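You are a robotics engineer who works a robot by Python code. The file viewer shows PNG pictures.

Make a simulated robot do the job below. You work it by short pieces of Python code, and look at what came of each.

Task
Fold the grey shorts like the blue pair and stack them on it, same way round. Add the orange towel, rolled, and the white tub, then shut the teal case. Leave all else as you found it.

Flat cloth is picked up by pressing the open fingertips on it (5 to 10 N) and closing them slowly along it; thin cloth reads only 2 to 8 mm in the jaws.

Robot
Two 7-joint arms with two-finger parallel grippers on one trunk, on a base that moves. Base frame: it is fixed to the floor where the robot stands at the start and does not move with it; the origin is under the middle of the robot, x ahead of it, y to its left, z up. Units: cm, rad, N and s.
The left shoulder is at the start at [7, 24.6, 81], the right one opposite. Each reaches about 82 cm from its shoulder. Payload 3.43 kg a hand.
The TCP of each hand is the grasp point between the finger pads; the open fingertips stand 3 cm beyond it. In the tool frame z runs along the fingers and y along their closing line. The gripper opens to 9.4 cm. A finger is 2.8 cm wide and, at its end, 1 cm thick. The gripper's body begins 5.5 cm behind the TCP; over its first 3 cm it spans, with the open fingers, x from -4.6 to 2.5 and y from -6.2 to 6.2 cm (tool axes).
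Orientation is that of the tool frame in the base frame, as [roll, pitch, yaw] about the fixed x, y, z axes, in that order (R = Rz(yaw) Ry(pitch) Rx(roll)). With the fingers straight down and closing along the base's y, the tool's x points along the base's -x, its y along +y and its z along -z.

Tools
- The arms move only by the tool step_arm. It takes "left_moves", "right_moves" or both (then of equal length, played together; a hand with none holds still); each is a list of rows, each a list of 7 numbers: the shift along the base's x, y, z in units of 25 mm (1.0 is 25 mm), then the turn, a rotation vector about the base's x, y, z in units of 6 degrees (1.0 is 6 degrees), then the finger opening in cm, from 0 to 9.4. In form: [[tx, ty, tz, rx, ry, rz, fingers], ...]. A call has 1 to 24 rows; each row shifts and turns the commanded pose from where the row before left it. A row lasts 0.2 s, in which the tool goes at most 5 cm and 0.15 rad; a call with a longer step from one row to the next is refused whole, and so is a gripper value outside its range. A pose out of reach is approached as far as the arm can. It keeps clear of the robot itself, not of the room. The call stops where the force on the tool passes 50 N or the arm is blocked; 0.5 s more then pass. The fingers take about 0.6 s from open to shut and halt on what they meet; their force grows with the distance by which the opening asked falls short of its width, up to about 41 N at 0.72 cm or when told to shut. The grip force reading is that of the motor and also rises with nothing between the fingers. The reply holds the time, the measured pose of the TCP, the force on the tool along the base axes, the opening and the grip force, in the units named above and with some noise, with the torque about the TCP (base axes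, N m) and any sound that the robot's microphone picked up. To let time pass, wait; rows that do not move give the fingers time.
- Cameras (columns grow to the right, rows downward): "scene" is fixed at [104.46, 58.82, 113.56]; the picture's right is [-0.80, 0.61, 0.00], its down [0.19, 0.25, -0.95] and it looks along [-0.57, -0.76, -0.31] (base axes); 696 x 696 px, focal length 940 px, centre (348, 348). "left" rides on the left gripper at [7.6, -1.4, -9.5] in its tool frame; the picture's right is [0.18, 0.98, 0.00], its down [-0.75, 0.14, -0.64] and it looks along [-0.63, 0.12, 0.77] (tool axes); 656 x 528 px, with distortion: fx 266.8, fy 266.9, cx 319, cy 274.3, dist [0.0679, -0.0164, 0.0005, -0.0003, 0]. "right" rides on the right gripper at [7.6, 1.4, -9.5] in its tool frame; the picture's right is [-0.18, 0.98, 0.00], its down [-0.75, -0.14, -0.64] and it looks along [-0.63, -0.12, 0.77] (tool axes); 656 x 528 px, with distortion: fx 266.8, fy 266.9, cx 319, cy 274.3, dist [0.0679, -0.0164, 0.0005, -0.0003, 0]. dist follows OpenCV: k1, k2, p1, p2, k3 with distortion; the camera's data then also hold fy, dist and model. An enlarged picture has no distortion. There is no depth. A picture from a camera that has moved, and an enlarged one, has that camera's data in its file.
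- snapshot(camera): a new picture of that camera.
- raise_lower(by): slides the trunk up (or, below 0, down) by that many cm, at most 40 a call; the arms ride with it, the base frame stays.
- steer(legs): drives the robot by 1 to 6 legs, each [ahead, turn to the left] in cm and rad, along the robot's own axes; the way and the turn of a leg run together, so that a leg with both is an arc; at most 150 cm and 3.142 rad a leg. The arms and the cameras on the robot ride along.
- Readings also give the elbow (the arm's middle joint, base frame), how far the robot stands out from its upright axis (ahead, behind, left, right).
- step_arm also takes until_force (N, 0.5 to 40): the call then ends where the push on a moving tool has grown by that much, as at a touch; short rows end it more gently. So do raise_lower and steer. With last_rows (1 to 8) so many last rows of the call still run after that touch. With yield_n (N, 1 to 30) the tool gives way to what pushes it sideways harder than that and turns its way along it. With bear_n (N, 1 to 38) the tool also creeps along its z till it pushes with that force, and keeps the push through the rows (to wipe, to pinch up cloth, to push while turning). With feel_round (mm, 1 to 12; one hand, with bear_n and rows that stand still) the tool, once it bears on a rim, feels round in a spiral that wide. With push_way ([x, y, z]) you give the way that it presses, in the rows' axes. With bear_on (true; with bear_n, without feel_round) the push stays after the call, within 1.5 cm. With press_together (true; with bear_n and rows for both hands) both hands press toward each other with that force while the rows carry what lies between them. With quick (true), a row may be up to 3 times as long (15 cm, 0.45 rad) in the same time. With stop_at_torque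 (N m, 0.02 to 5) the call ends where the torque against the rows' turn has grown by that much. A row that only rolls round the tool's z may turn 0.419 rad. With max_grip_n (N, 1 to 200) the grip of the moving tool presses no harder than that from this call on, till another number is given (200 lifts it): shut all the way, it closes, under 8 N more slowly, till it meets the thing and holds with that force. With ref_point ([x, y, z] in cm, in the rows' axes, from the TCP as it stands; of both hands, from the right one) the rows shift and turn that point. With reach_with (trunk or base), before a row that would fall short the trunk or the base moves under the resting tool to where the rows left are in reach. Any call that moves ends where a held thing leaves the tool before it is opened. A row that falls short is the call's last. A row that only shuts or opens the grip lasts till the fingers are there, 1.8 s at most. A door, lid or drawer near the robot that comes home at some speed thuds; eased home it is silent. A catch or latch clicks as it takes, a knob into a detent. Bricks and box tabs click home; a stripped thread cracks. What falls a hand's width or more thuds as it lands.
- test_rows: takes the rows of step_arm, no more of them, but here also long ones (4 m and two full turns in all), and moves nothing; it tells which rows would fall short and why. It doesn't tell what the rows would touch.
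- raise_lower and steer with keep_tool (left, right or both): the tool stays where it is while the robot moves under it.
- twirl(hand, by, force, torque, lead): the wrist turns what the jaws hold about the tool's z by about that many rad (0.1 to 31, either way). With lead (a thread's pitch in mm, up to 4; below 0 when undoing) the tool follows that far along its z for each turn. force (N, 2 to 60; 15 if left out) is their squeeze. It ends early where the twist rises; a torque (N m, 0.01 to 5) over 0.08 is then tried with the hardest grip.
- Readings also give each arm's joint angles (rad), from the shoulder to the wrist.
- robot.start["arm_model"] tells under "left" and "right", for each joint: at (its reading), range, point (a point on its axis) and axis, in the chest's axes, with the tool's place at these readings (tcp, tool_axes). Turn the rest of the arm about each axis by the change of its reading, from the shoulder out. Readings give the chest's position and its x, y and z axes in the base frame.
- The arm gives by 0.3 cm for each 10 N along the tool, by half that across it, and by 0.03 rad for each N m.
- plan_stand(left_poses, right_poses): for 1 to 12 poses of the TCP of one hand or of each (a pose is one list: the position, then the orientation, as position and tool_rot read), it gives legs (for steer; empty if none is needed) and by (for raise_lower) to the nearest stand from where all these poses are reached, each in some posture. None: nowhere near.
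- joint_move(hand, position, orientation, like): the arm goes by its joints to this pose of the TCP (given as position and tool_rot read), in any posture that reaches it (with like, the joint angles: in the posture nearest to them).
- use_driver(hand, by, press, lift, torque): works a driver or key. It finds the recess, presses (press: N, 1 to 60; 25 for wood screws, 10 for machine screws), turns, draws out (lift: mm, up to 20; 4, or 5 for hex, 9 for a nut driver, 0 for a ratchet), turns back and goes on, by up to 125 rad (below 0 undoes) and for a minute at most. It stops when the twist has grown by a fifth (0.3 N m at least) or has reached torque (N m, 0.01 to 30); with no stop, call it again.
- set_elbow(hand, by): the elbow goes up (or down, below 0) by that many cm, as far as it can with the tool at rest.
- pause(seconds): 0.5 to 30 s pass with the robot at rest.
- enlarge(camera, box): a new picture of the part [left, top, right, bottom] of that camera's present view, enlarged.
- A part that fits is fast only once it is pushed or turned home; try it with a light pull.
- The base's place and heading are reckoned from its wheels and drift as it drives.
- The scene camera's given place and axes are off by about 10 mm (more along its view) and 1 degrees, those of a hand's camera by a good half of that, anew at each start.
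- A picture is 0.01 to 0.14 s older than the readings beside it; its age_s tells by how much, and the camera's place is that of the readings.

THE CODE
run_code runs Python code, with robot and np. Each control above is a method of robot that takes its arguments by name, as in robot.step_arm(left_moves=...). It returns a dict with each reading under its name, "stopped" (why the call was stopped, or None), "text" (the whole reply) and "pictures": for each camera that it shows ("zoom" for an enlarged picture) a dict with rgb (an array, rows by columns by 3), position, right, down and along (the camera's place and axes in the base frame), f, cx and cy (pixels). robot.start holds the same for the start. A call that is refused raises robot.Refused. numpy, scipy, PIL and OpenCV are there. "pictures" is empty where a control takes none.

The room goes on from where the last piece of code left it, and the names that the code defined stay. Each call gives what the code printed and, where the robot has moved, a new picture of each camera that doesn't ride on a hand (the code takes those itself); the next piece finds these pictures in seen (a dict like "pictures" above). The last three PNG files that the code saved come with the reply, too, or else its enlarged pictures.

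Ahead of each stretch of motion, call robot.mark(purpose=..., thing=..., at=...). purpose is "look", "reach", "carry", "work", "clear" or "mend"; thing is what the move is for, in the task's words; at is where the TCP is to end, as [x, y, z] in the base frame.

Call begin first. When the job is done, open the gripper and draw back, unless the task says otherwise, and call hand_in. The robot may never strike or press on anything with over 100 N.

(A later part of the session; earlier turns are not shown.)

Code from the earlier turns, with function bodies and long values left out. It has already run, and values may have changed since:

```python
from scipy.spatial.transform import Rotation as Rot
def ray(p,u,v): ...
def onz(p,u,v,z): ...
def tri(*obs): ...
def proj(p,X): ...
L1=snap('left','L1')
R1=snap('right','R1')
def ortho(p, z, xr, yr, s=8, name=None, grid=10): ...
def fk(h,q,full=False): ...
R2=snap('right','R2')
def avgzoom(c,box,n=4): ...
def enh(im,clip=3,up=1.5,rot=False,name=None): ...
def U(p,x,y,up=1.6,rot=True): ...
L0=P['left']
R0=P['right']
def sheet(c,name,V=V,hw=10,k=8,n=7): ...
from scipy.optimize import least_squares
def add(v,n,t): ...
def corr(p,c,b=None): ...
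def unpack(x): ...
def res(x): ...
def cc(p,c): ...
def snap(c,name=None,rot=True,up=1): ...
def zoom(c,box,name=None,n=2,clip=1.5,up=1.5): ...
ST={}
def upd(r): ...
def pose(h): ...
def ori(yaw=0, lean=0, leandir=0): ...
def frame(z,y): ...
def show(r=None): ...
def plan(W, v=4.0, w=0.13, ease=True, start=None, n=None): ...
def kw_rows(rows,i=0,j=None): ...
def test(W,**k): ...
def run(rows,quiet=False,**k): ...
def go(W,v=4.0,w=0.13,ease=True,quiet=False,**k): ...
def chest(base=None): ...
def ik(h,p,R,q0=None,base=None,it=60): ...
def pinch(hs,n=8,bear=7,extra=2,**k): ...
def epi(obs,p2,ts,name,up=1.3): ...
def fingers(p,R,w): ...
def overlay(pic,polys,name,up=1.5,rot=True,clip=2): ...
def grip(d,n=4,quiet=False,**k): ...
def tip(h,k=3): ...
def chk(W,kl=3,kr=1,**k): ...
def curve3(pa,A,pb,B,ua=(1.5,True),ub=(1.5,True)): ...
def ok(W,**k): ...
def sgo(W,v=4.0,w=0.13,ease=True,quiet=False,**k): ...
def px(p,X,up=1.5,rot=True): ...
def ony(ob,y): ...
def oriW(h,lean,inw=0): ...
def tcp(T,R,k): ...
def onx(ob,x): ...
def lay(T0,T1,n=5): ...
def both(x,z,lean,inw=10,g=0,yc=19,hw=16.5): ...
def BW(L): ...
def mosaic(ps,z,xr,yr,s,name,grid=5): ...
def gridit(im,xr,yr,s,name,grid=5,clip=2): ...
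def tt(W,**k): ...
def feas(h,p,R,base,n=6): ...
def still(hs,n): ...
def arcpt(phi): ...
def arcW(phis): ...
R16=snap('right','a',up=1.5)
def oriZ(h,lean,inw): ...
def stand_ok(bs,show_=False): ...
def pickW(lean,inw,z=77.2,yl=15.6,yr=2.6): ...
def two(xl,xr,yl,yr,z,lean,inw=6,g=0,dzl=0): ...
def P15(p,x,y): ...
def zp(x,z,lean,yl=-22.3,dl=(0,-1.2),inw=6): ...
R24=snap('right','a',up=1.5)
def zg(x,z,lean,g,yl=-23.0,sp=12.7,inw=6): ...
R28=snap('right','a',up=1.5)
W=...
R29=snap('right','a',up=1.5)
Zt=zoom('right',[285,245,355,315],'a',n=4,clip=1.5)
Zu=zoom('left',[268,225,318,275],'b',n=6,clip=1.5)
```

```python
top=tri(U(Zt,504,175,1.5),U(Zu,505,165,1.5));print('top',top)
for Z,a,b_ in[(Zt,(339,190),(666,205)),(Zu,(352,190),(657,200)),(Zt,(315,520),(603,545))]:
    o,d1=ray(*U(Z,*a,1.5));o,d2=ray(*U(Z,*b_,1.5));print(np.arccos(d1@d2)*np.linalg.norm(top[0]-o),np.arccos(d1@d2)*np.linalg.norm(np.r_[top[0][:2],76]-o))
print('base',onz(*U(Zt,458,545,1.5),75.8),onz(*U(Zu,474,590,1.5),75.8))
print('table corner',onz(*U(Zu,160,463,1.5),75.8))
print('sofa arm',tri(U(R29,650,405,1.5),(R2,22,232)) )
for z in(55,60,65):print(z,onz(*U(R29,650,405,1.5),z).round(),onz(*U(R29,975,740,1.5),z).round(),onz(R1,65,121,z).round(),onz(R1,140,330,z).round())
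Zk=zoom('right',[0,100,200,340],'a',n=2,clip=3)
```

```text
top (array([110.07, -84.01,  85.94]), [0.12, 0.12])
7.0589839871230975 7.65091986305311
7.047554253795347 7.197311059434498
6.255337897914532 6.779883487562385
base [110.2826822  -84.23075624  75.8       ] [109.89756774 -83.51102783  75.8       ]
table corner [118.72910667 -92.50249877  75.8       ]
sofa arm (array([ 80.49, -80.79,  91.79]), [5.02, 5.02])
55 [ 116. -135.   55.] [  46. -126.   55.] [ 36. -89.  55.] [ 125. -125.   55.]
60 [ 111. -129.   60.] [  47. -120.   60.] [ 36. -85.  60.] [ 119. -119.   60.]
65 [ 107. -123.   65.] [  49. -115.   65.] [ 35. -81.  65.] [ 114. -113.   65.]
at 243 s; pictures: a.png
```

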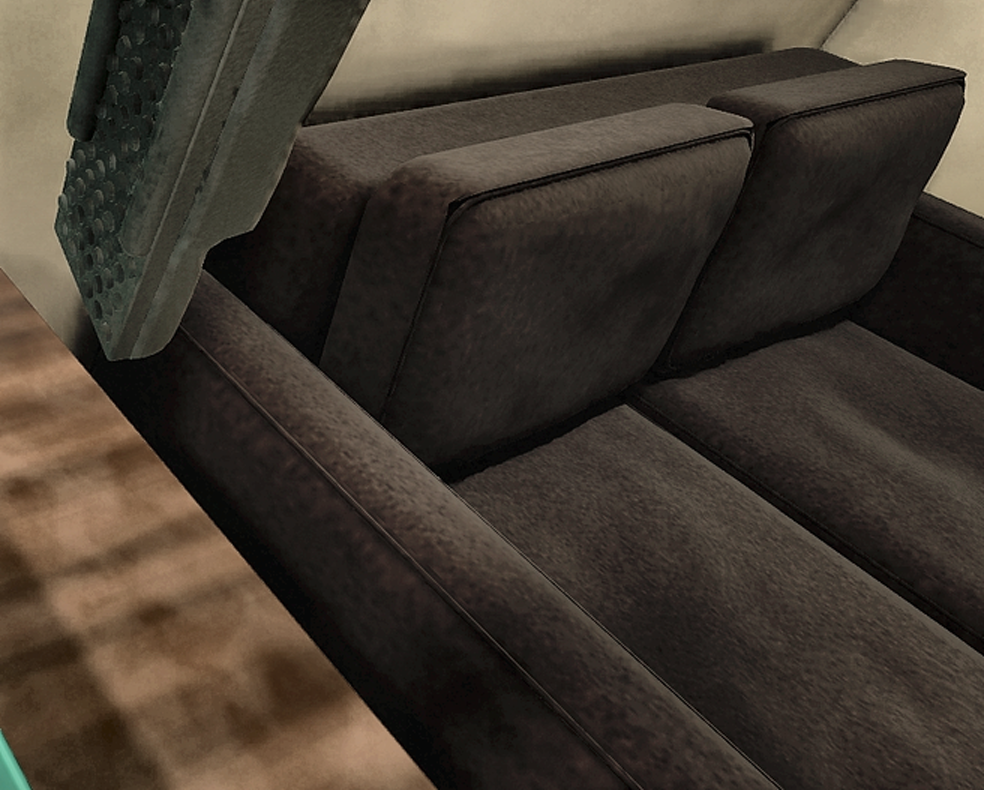

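```python
def toChest(X,b):
    c,s=np.cos(b[2]),np.sin(b[2]);d=np.array(X[:2])-b[:2];return np.array([c*d[0]+s*d[1],-s*d[0]+c*d[1]]).round(1)
b16=np.array([36.37,12.51,-.221])
for z in(10,18,25):
    print(z,[toChest(onz(*U(R16,*q,1.5),z),b16).tolist() for q in[(405,720),(413,640),(695,715),(678,595),(425,765),(665,780)]])
bz=np.array([44.02,8.22,-.689])
for z in(10,18,25):
    print(z,[toChest(onz(*U(R24,*q,1.5),z),bz).tolist() for q in[(297,597),(303,530),(358,648),(395,640)]])
R1c=cc(R1,'right');R0c=cc(R0,'right');L1c=cc(L1,'left');L0c=cc(L0,'left')
print('left leg foot',onz(R1c,553,57,0),onz(R1c,553,69,0),onz(L0c,478,124,0),onz(L0c,470,136,0))
print('right leg foot',onz(R1c,184,136,0),onz(R1c,190,145,0),onz(R0c,153,155,0),onz(R0c,161,166,0))
gridit(ortho(R1c,0,(0,110),(-150,130),4,grid=0),(0,110),(-150,130),4,'a',10,clip=4);
gridit(ortho(L1c,0,(20,130),(-30,180),5,grid=0),(20,130),(-30,180),5,'b',10,clip=4);
gridit(ortho(L1c,76.1,(48,112),(40,90),13,grid=0),(48,112),(40,90),13,'c',5);
```

```text
10 [[-12.8, 25.5], [-0.6, 25.7], [-10.4, -28.8], [9.1, -28.6], [-18.8, 21.1], [-19.7, -21.9]]
18 [[-10.2, 24.3], [0.9, 24.5], [-8.1, -25.4], [9.8, -25.2], [-15.8, 20.3], [-16.6, -19.1]]
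25 [[-8.0, 23.3], [2.2, 23.5], [-6.0, -22.5], [10.4, -22.3], [-13.2, 19.6], [-13.9, -16.6]]
10 [[-14.8, -22.5], [-27.5, -9.7], [6.2, -23.3], [12.7, -17.9]]
18 [[-10.7, -23.4], [-22.6, -11.5], [8.8, -24.1], [14.8, -19.1]]
25 [[-7.2, -24.1], [-18.3, -13.0], [11.0, -24.8], [16.6, -20.1]]
left leg foot [54.76566085 76.38214364  0.        ] [58.92667059 77.8143178   0.        ] [ 5.44997024e+01  7.72577666e+01 -1.42108547e-14] [58.26528069 76.70460826  0.        ]
right leg foot [ 52.70765786 -85.46595465   0.        ] [ 56.83107565 -84.66817847   0.        ] [ 5.21252962e+01 -8.50574620e+01  1.42108547e-14] [ 56.39540218 -84.42149443   0.        ]
at 243 s; pictures: a.png, b.png, c.png
```

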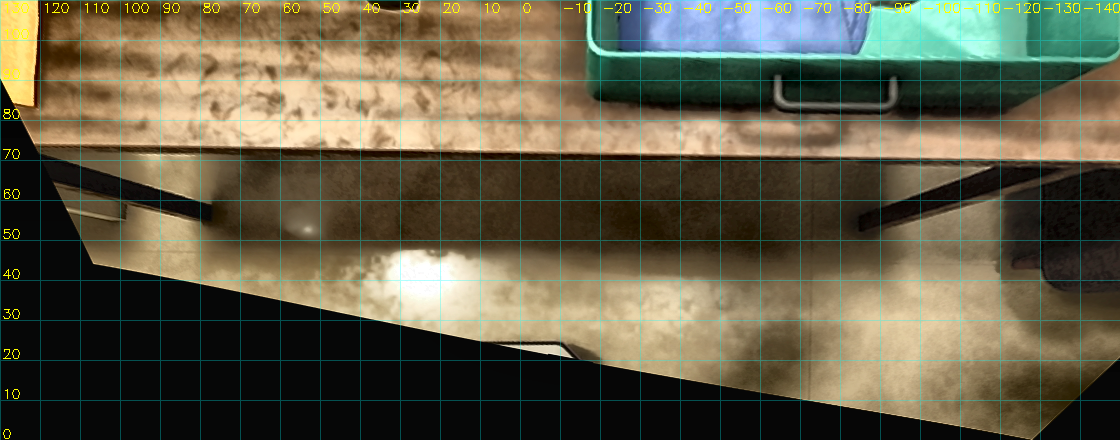

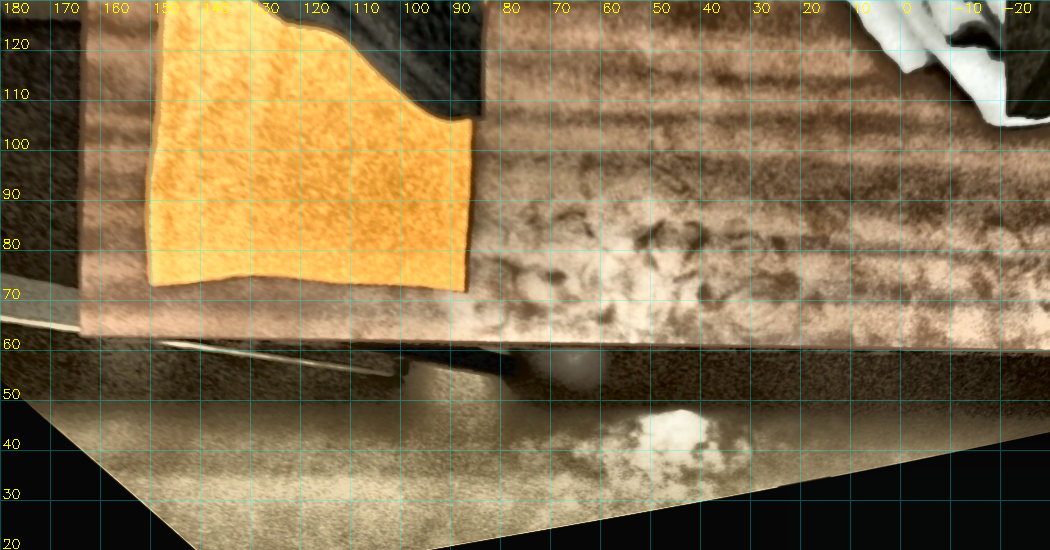

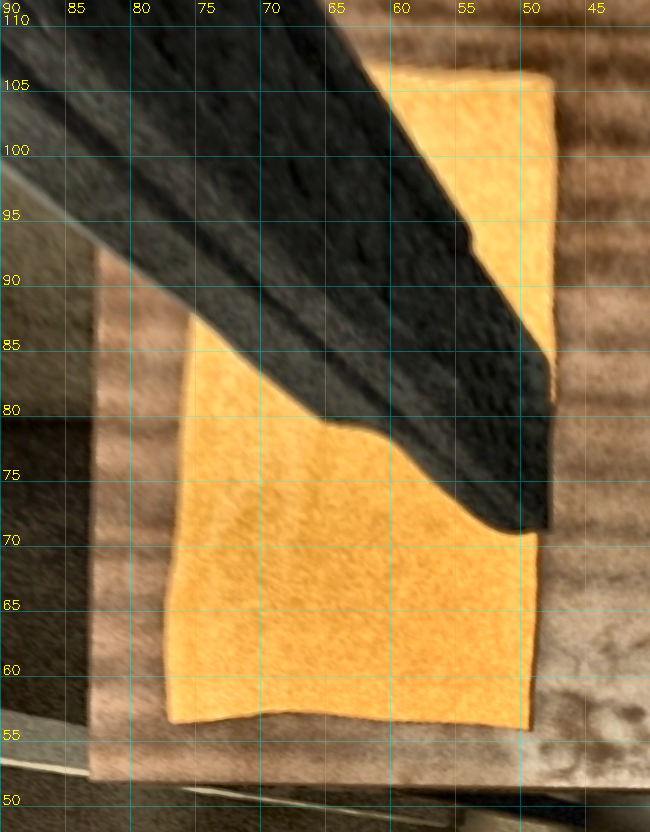

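```python
def simlegs(b,legs):
    x,y,t=b
    for s,a in legs:
        ch=s*(np.sinc(a/2/np.pi));x+=ch*np.cos(t+a/2);y+=ch*np.sin(t+a/2);t+=a
    return np.array([x,y,t])
b0=np.array(ST['robot x, y, heading'])
f=lambda v:simlegs(b0,[[-20,v[0]],[v[1],0],[v[2],0.02-b0[2]-v[0]]])
sol2=least_squares(lambda v:np.r_[f(v)[:2]-[28,55],.3*(v[2]-6)],[-.55,-32,6]);v=sol2.x
legs=[[-20,round(v[0],3)],[round(v[1],1),0],[round(v[2],1),round(0.02-b0[2]-v[0],3)]];print(legs,simlegs(b0,legs))
def fromChest(p,R,b=None):
    b=ST['robot x, y, heading'] if b is None else b;Rz=Rot.from_euler('z',b[2])
    return Rz.apply(p)+[b[0],b[1],0],Rz*R
pl,Rl_=fromChest([35,17,104],oriW('left',4,6));pr,Rr_=fromChest([35,-2,104],oriW('right',4,6))
W={'left':[([94,2,104],ori(-105,22,-90),5),(pl,Rl_,4)],'right':[([68,-38,108],ori(20,8,-20),5),(pr,Rr_,4)]}
robot.mark(purpose='reach',thing='orange towel',at=[62,62,93])
r=sgo(W,quiet=True)
r=upd(robot.steer(legs=legs));show(r)
r=upd(robot.raise_lower(by=-11));show(r)
R30=snap('right','a',up=1.5);L30=snap('left','b',up=1.5)
```

```text
[[-20, np.float64(-0.601)], [np.float64(-35.0), 0], [np.float64(6.0), np.float64(1.31)]] [2.79955188e+01 5.50038485e+01 2.00000000e-02]
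t=254.0 stop=None base=[29.32, 56.28, 0.021] chest z=122.87
 left: p=[63.98, 73.67, 103.91] rot=[3.077, 0.105, 1.59] F=[-1.3, -0.7, 0.2] w=4.19 gf=0.0 q=[2.498, 0.888, 0.644, 2.428, -1.004, -1.15, -0.037] el=[48.7, 102.6, 137.2]
 right: p=[64.53, 54.8, 104.01] rot=[-3.07, 0.106, -1.531] F=[-0.4, 0.4, -0.3] w=4.03 gf=0.0 q=[1.433, 0.564, 1.686, 2.197, -1.101, -1.908, 0.653] el=[62.9, 19.3, 119.7]
t=256.1 stop=None base=[29.32, 56.28, 0.021] chest z=111.93
 left: p=[64.01, 73.63, 93.0] rot=[3.077, 0.105, 1.588] F=[-1.1, -1.0, 1.0] w=4.19 gf=0.0 q=[2.498, 0.887, 0.644, 2.428, -1.002, -1.15, -0.037] el=[48.8, 102.5, 126.21]
 right: p=[64.56, 54.8, 93.06] rot=[-3.07, 0.106, -1.531] F=[0.0, 0.5, 0.0] w=4.03 gf=0.1 q=[1.433, 0.562, 1.688, 2.197, -1.101, -1.908, 0.651] el=[62.9, 19.3, 108.7]
at 256 s; pictures: scene, a.png, b.png
```

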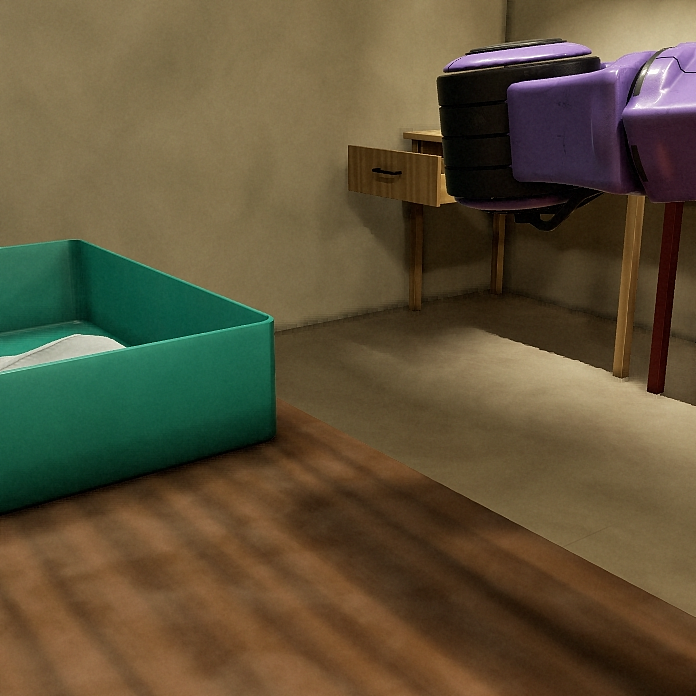

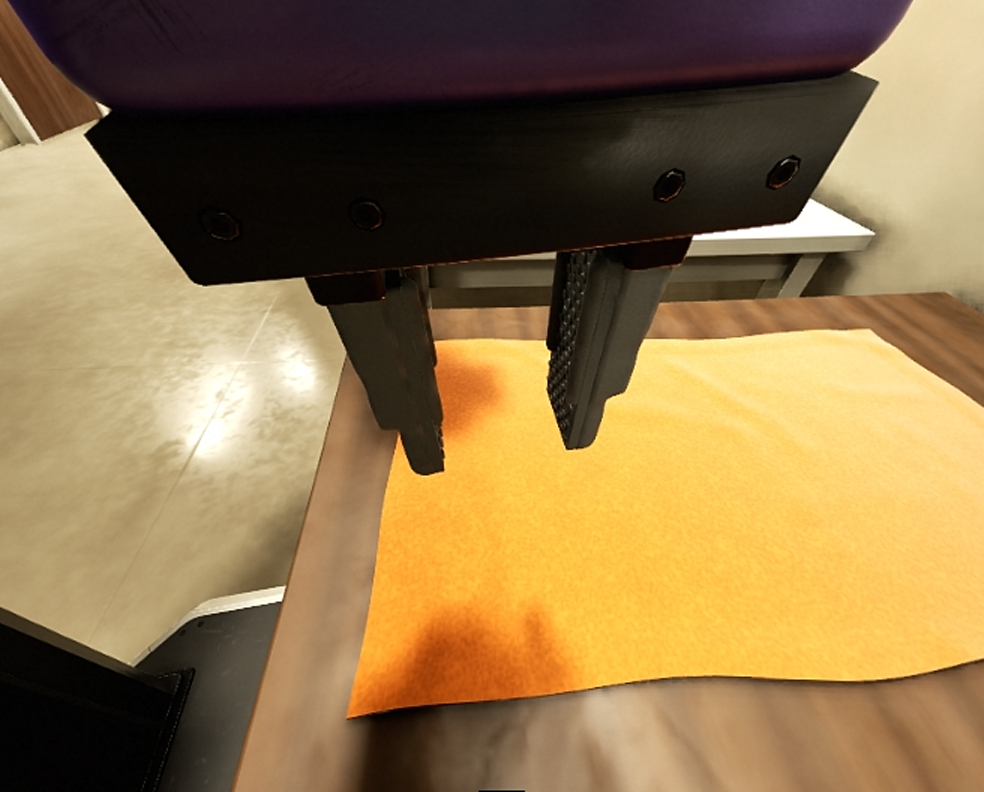

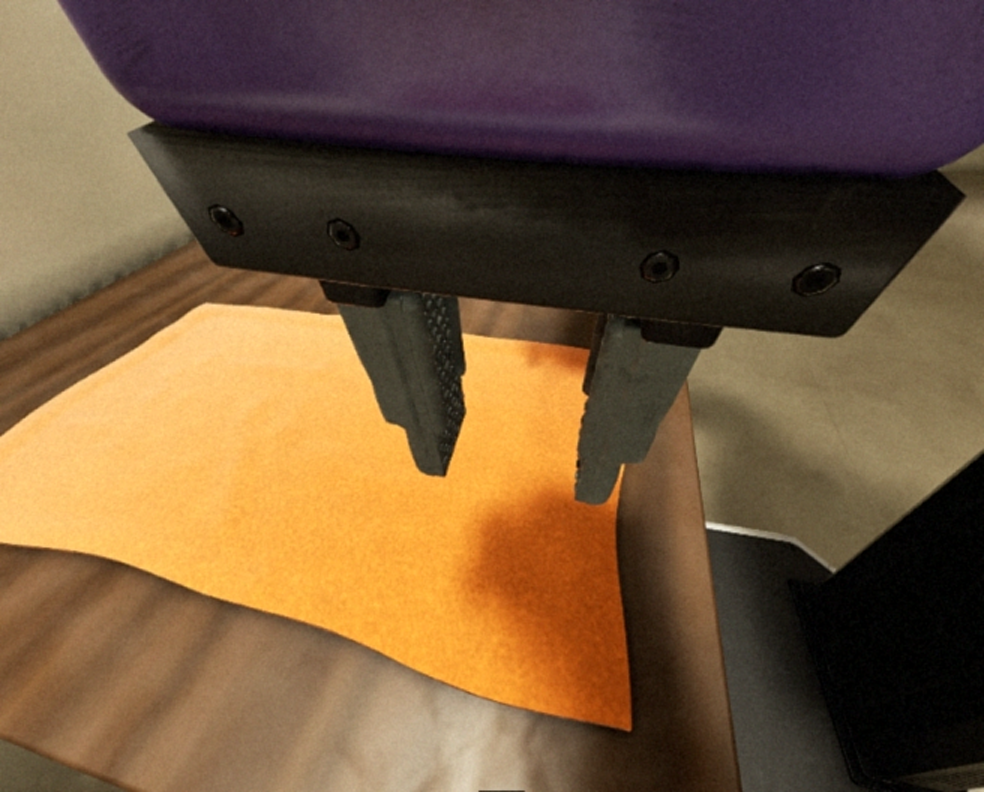

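```python
mosaic([R30],76.2,(48,112),(42,88),14,'a',2);mosaic([L30],76.2,(48,112),(42,88),14,'b',2)
zoom('right',[340,30,440,100],'c',n=3,clip=1.5)
try:
    import numba;print('numba',numba.__version__)
except Exception as e:print(e)
import shutil,os;print(shutil.which('gcc'),shutil.which('cc'),os.cpu_count())
```

```text
No module named 'numba'
None None 2
at 256 s; pictures: a.png, b.png, c.png
```

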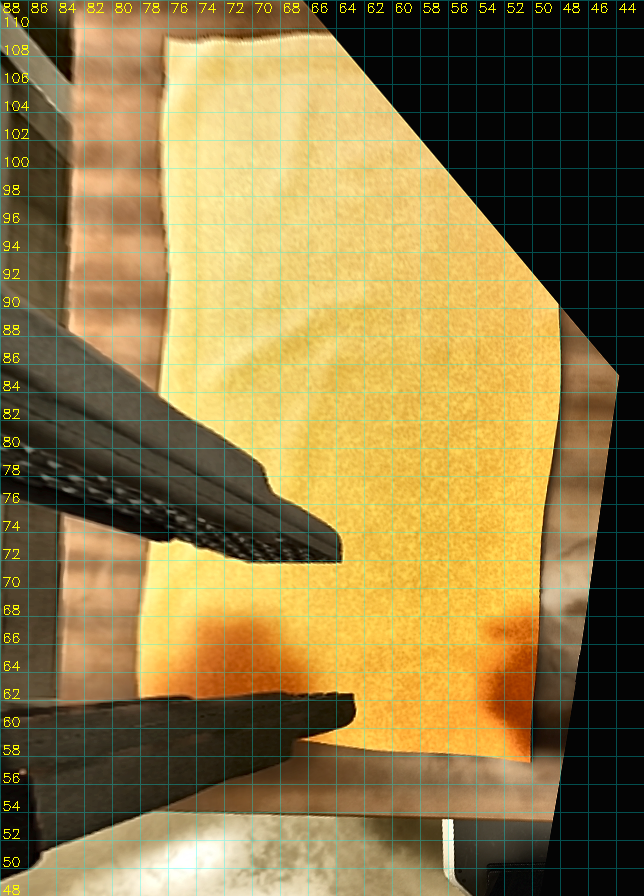

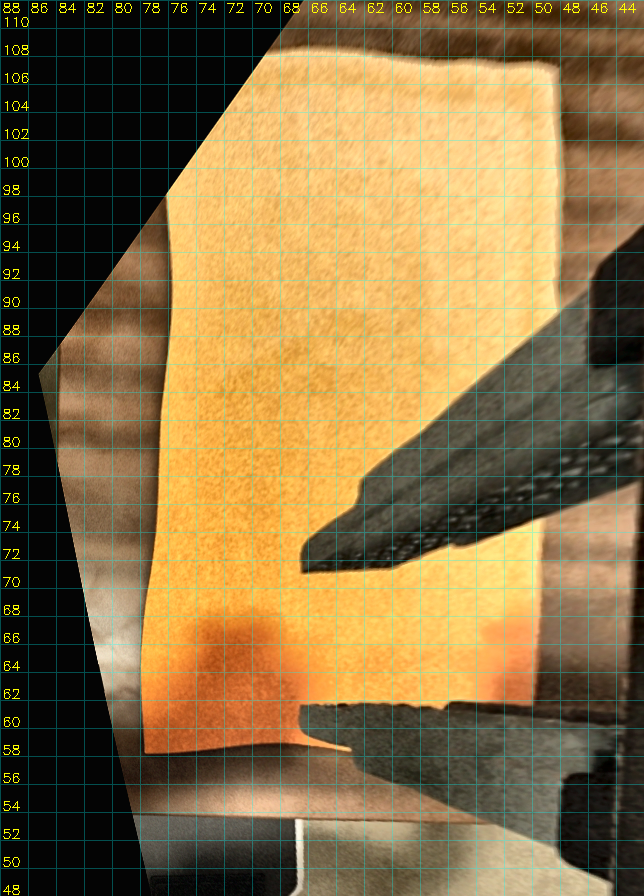

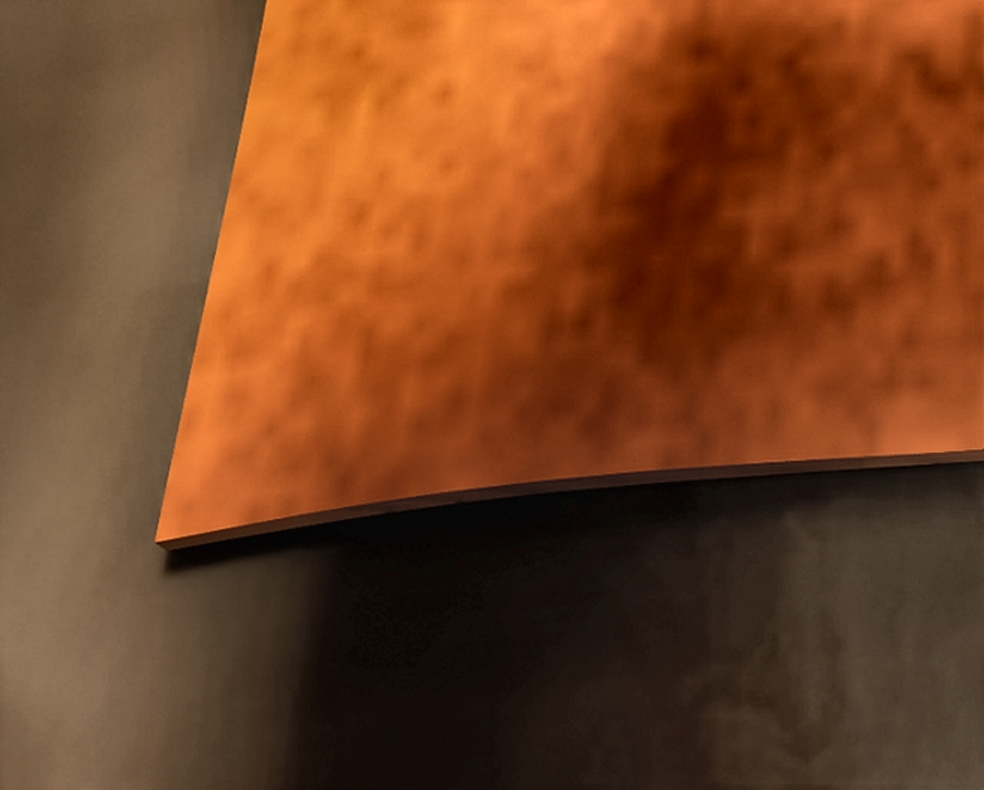

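```python
YL,YR=71.0,57.0
def tw(x,z,lean,g,dx=.6,inw=4,yl=None,yr=None,dz=0):
    Rl_=oriW('left',lean,inw);Rr_=oriW('right',lean,inw)
    return (tcp([x+dx,YL if yl is None else yl,z+dz],Rl_,3),Rl_,g),(tcp([x,YR if yr is None else yr,z],Rr_,3),Rr_,g)
robot.mark(purpose='reach',thing='orange towel (near edge)',at=[59.5,64,79.3])
r=sgo(BW([tw(60,81,5,3.8),tw(59.5,76.6,5,3.8)]),v=3,quiet=True)
rows={h:np.array([[0,0,0,0,0,0,3.8]]*4+[[1.7/4/2.5,0,0,0,0,0,g] for g in(3.0,2.2,1.4,0)]+[[0]*7]*2) for h in('left','right')}
robot.mark(purpose='work',thing='orange towel (roll)',at=[68,64,81])
r=run(rows,bear_n=6);print(tip('left'),tip('right'))
zoom('right',[160,60,480,300],'a',n=2,clip=2);zoom('left',[160,60,480,300],'b',n=2,clip=2)
```

```text
t=260.4 stop=None base=[29.32, 56.28, 0.021] chest z=111.79
 left: p=[61.39, 71.16, 79.3] rot=[3.054, 0.068, 1.56] F=[-2.7, -1.1, 6.0] w=0.43 gf=41.1 q=[2.086, 0.586, 0.574, 2.377, -1.672, -0.859, 0.37] el=[58.2, 96.1, 121.9]
 right: p=[60.85, 56.84, 79.33] rot=[-3.054, 0.07, -1.562] F=[-1.4, 0.6, 5.8] w=0.43 gf=41.7 q=[1.194, 0.452, 1.443, 2.133, -1.569, -1.756, 0.714] el=[62.2, 22.2, 101.4]
 >> left joints allow a turn about the tool's z of: [4.538, -2.618]
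 >> right joints allow a turn about the tool's z of: [2.269, -3.665]
[61.65023449 70.95411715 76.3184081 ] [61.11059329 57.05132451 76.34882019]
at 260 s; pictures: scene, a.png, b.png
```

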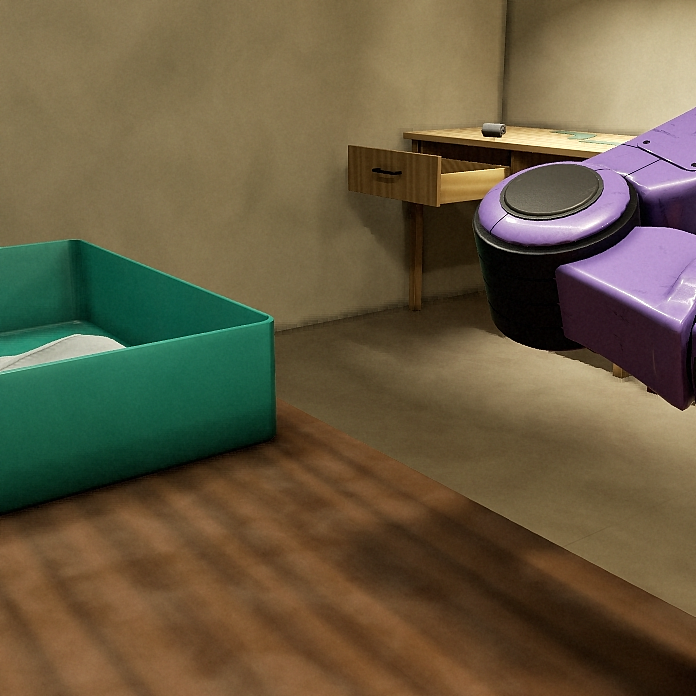

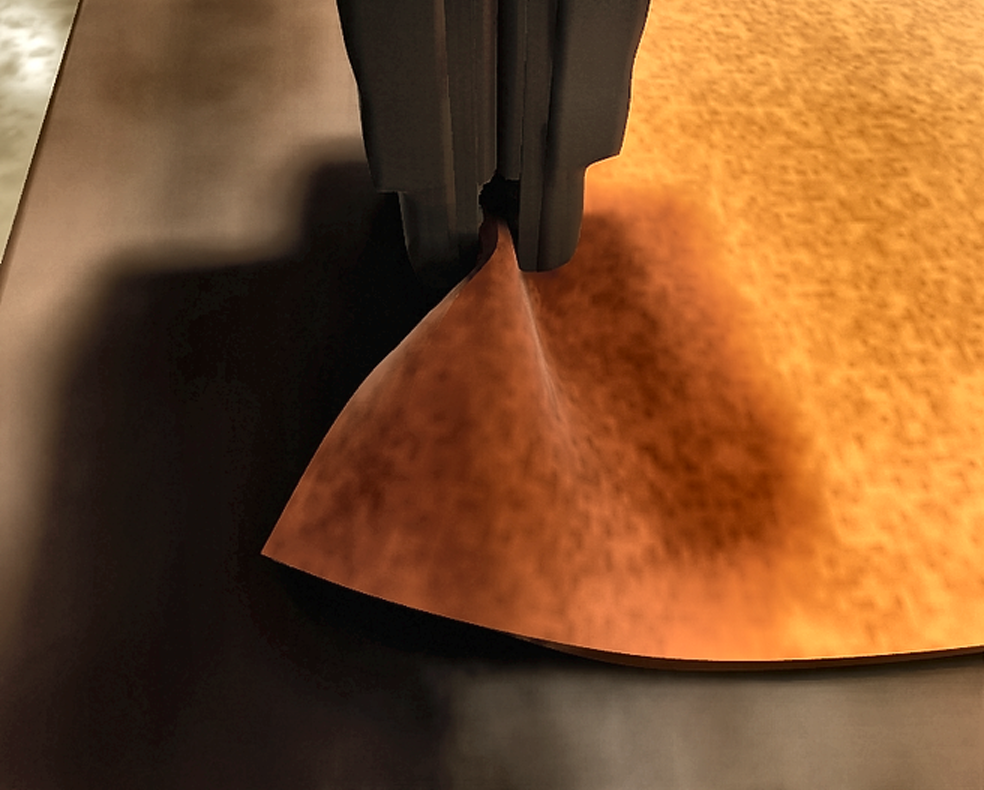

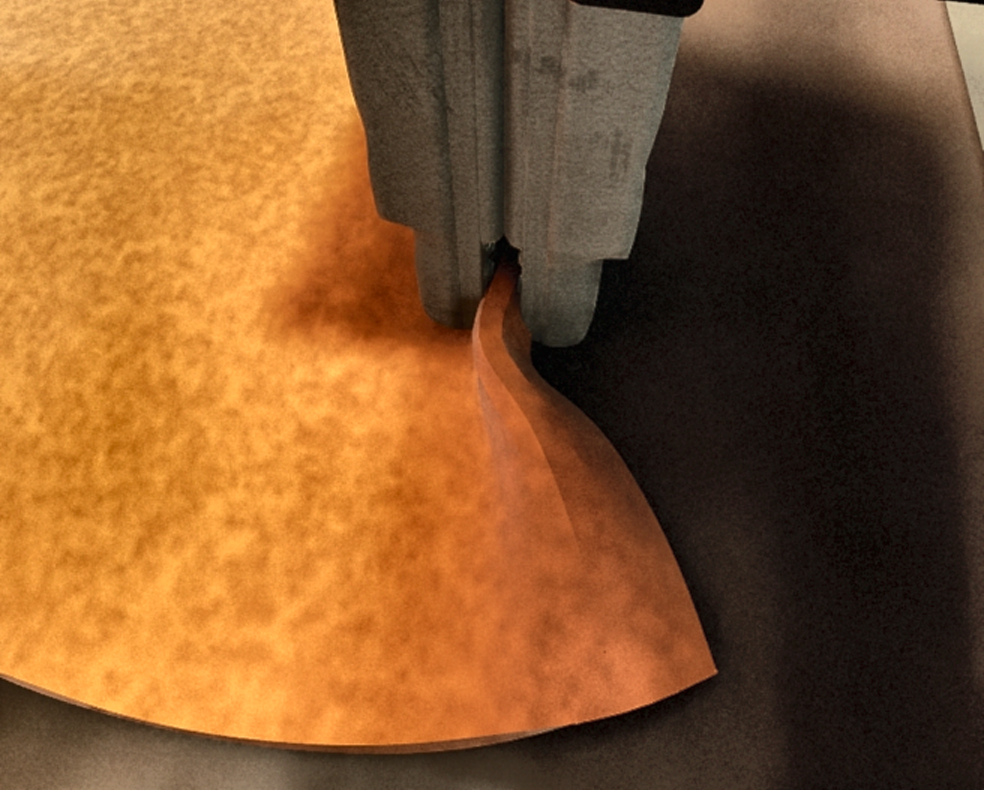

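```python
r=sgo(BW([tw(62,79.5,-8,0),tw(65,82.3,-28,0),tw(68.5,81.5,-42,0)]),v=2)
snap('right','a',up=1.5);snap('left','b',up=1.5);
```

```text
t=262.6 stop=None base=[29.32, 56.28, 0.021] chest z=111.9
 left: p=[71.16, 71.19, 83.6] rot=[-2.416, 0.052, 1.623] F=[1.6, -0.4, 0.2] w=0.4 gf=40.5 q=[1.822, 0.387, 0.773, 1.442, -0.077, -1.751, -0.412] el=[62.6, 90.5, 116.7]
 right: p=[70.53, 56.76, 83.56] rot=[2.412, 0.056, -1.618] F=[0.1, 0.1, 2.5] w=0.4 gf=40.5 q=[1.286, 0.246, 1.557, 1.257, -0.414, -2.117, 0.232] el=[64.5, 28.1, 103.8]
 >> left joints allow a turn about the tool's z of: [3.665, -4.014]
 >> right joints allow a turn about the tool's z of: [3.665, -3.84]
at 263 s; pictures: scene, a.png, b.png
```

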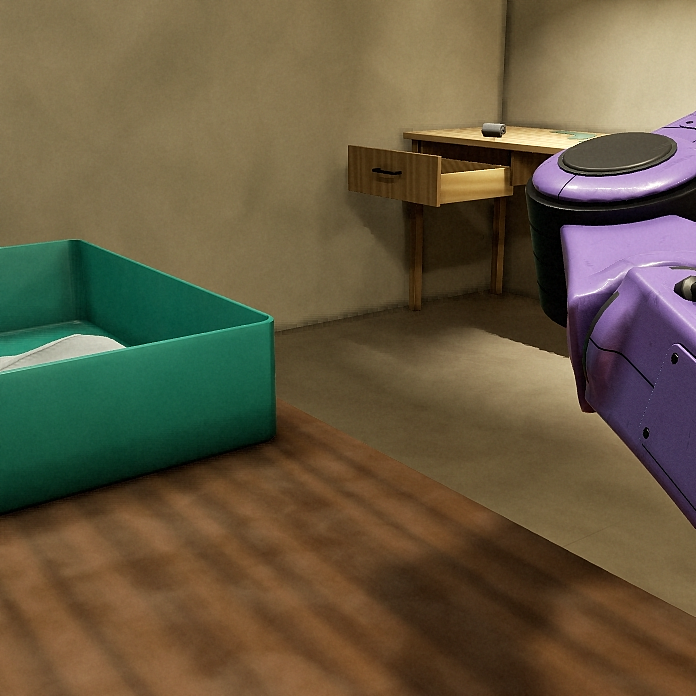

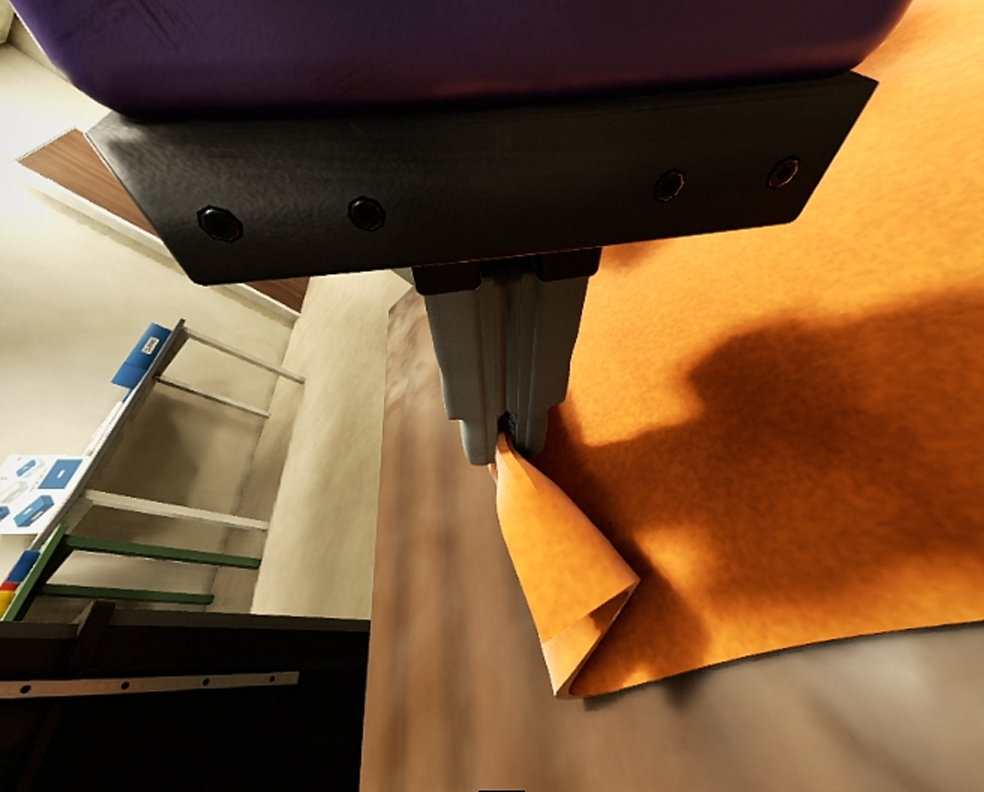

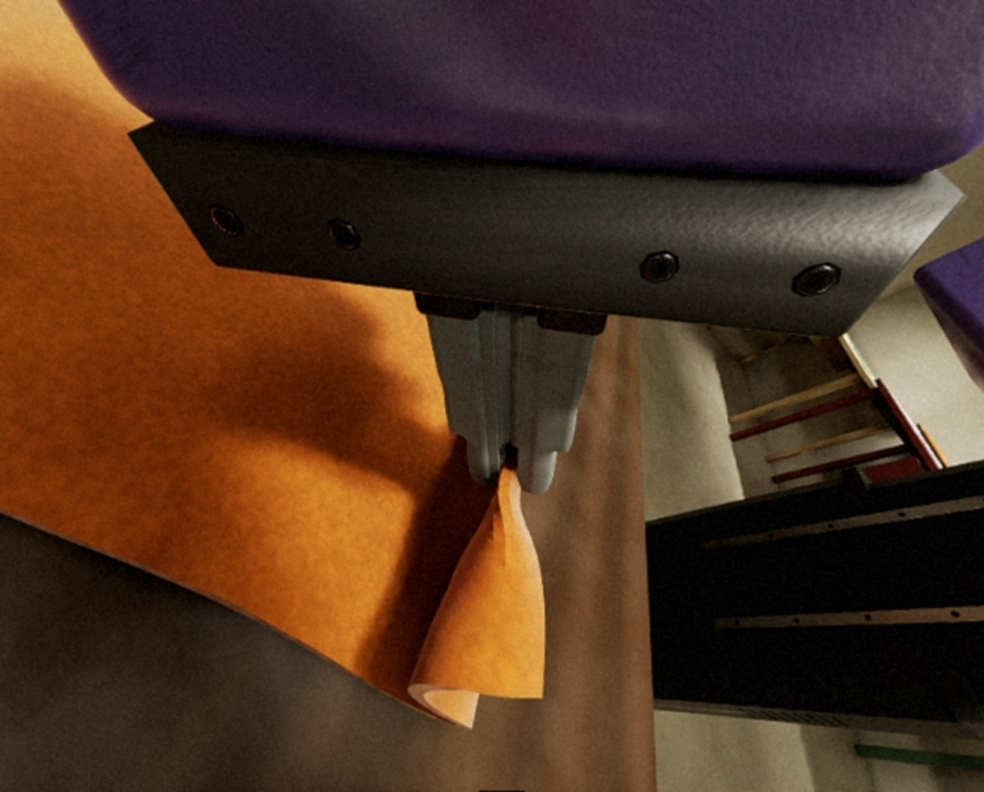

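```python
import inspect
print(tip('left'), tip('right'))
pl=snap('left','l.png'); pr=snap('right','r.png'); ps=snap('scene','s.png')
```

```text
[69.1780621  70.96963035 81.35871479] [68.5384356 56.9793881 81.3271677]
at 263 s; pictures: l.png.png, r.png.png, s.png.png
```

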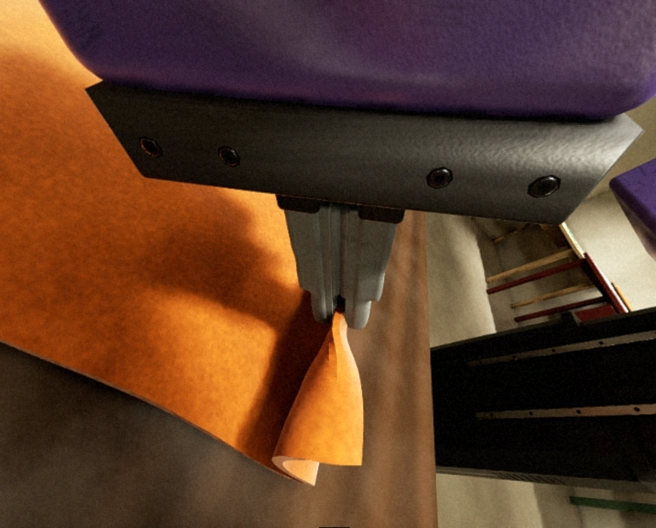

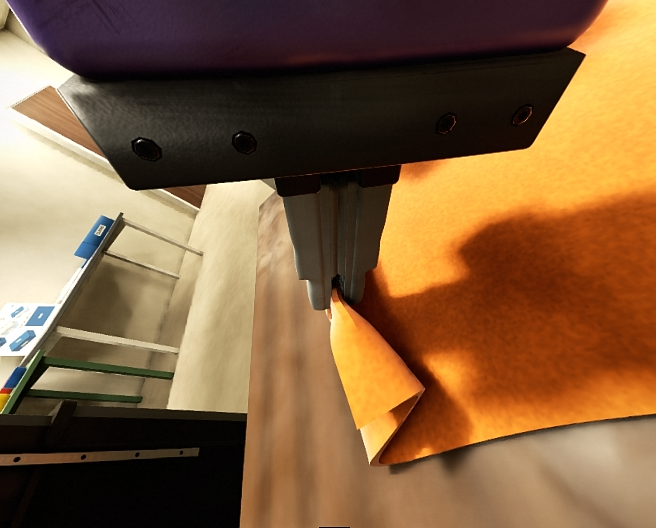

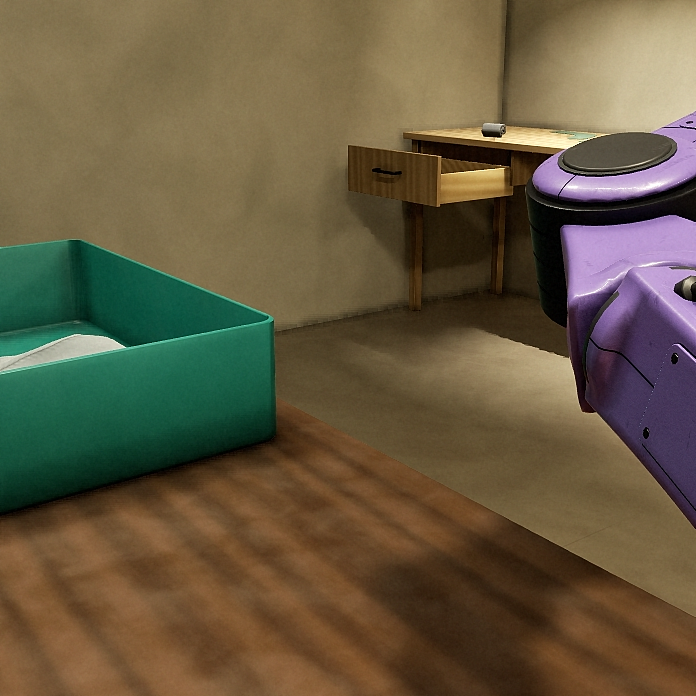

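```python
zl=zoom('left',[250,20,430,230],'zl',n=3,clip=1.5,up=1.3)
zr=zoom('right',[210,40,390,250],'zr',n=3,clip=1.5,up=1.3)
print(zl['rgb'].shape, zr['rgb'].shape)
for nm,(x,y) in dict(a=(315,484),b=(275,457),c=(362,463),d=(275,467)).items():
    o=U(pl,x,y,1,True); print(nm,ony(*o,77.6).round(2))
for nm,(x,y) in dict(a=(372,465),b=(424,390),c=(358,428),d=(480,445)).items():
    o=U(pr,x,y,1,True); print(nm,ony(*o,50.0).round(2))
```

```text
(527, 656, 3) (527, 656, 3)
Traceback (most recent call last):
  File "code97", line 5, in <module>
    o=U(pl,x,y,1,True); print(nm,ony(*o,77.6).round(2))
                                 ~~~^^^^^^^^^
TypeError: ony() takes 2 positional arguments but 4 were given
at 263 s; pictures: zl.png, zr.png
```

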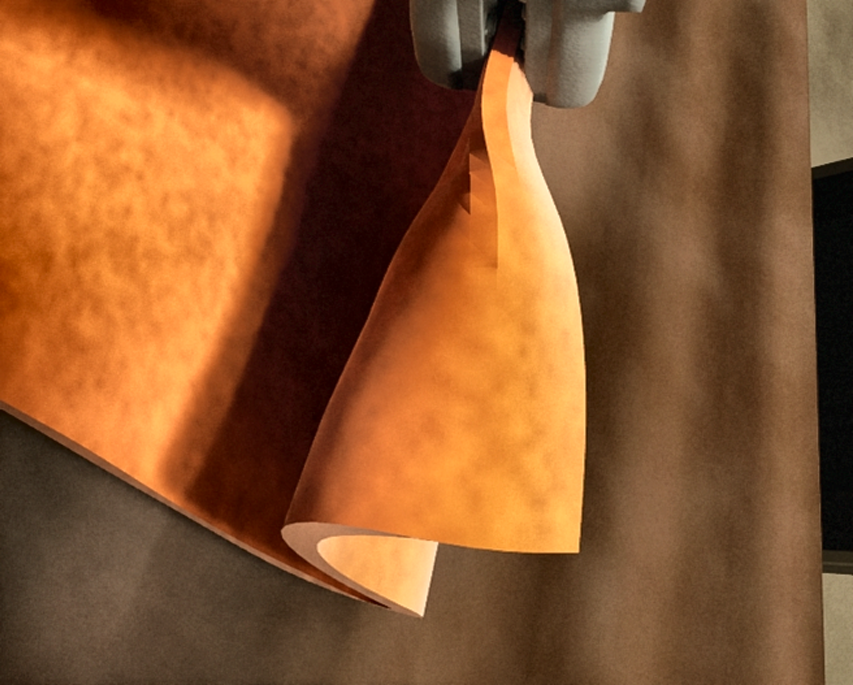

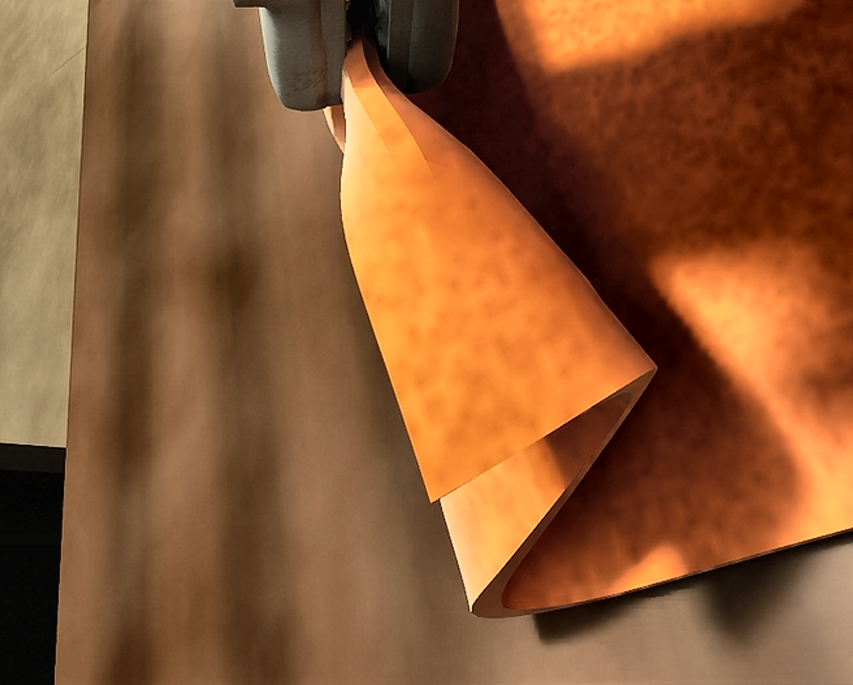

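```python
for nm,(x,y) in dict(loop=(424,617),apex=(282,530),edge=(580,552),base=(100,462),base2=(300,575)).items():
    o=U(zl,x,y,1.3,True); print('L',nm,np.round(ony(o,77.6),2),np.round(onz(*o,76.2),2))
for nm,(x,y) in dict(loop=(472,610),apex=(657,370),edge=(432,502),base=(850,530),base2=(540,614)).items():
    o=U(zr,x,y,1.3,True); print('R',nm,np.round(ony(o,50.0),2),np.round(onz(*o,76.2),2))
print(ST.keys())
```

```text
L loop [63.7  77.6  75.08] [64.57 77.69 76.2 ]
L apex [69.08 77.6  79.01] [67.45 77.28 76.2 ]
L edge [69.02 77.6  83.88] [61.38 76.13 76.2 ]
L base [71.56 77.6  79.15] [70.45 77.26 76.2 ]
L base2 [66.21 77.6  75.  ] [66.94 77.7  76.2 ]
R loop [64.85 50.   76.49] [64.65 50.04 76.2 ]
R apex [72.21 50.   83.98] [68.99 52.06 76.2 ]
R edge [69.37 50.   83.06] [64.31 51.6  76.2 ]
R base [69.08 50.   70.98] [70.65 49.53 76.2 ]
R base2 [64.15 50.   73.52] [65.84 49.72 76.2 ]
dict_keys(['stopped', 'time', 'left_position', 'left_tool_rot', 'left_ft_force', 'left_moment', 'left_grip_width', 'left_finger_force', 'left_joint angles', 'left_elbow', 'right_position', 'right_tool_rot', 'right_ft_force', 'right_moment', 'right_grip_width', 'right_finger_force', 'right_joint angles', 'right_elbow', 'trunk travel left (down, up)', 'robot x, y, heading', 'stands out', 'chest position', 'chest axes', "left joints allow a turn about the tool's z of", 'stopped in row 5 (left hand)', 'left_mean force', 'right_mean force', "right joints allow a turn about the tool's z of", 'left hand out of reach, approached as far as the arm can', 'stopped in row 7 (right hand)'])
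at 263 s; pictures: none, as the robot has not moved
```

```python
robot.mark(purpose='work',thing='orange towel',at=[71,57,80.3])
r=sgo(BW([tw(69.0,79.6,-44,0),tw(69.2,78.1,-45,0)]),v=1.6,w=.1,quiet=True)
r=grip({'left':2.2,'right':2.2},3)
pl=snap('left','l',up=1.5); pr=snap('right','r',up=1.5)
```

```text
t=265.3 stop=None base=[29.32, 56.28, 0.021] chest z=111.82
 left: p=[72.03, 71.3, 80.16] rot=[-2.346, 0.049, 1.62] F=[1.6, 0.6, 0.0] w=2.21 gf=0.0 q=[1.7, 0.312, 0.761, 1.267, -0.012, -1.833, -0.449] el=[63.6, 88.5, 113.3]
 right: p=[71.35, 56.75, 80.15] rot=[2.349, 0.047, -1.621] F=[0.2, -0.2, 2.7] w=2.24 gf=0.0 q=[1.225, 0.166, 1.546, 1.073, -0.389, -2.175, 0.169] el=[64.1, 30.4, 101.9]
 >> left joints allow a turn about the tool's z of: [3.491, -4.014]
 >> right joints allow a turn about the tool's z of: [3.665, -3.665]
at 266 s; pictures: scene, l.png, r.png
```

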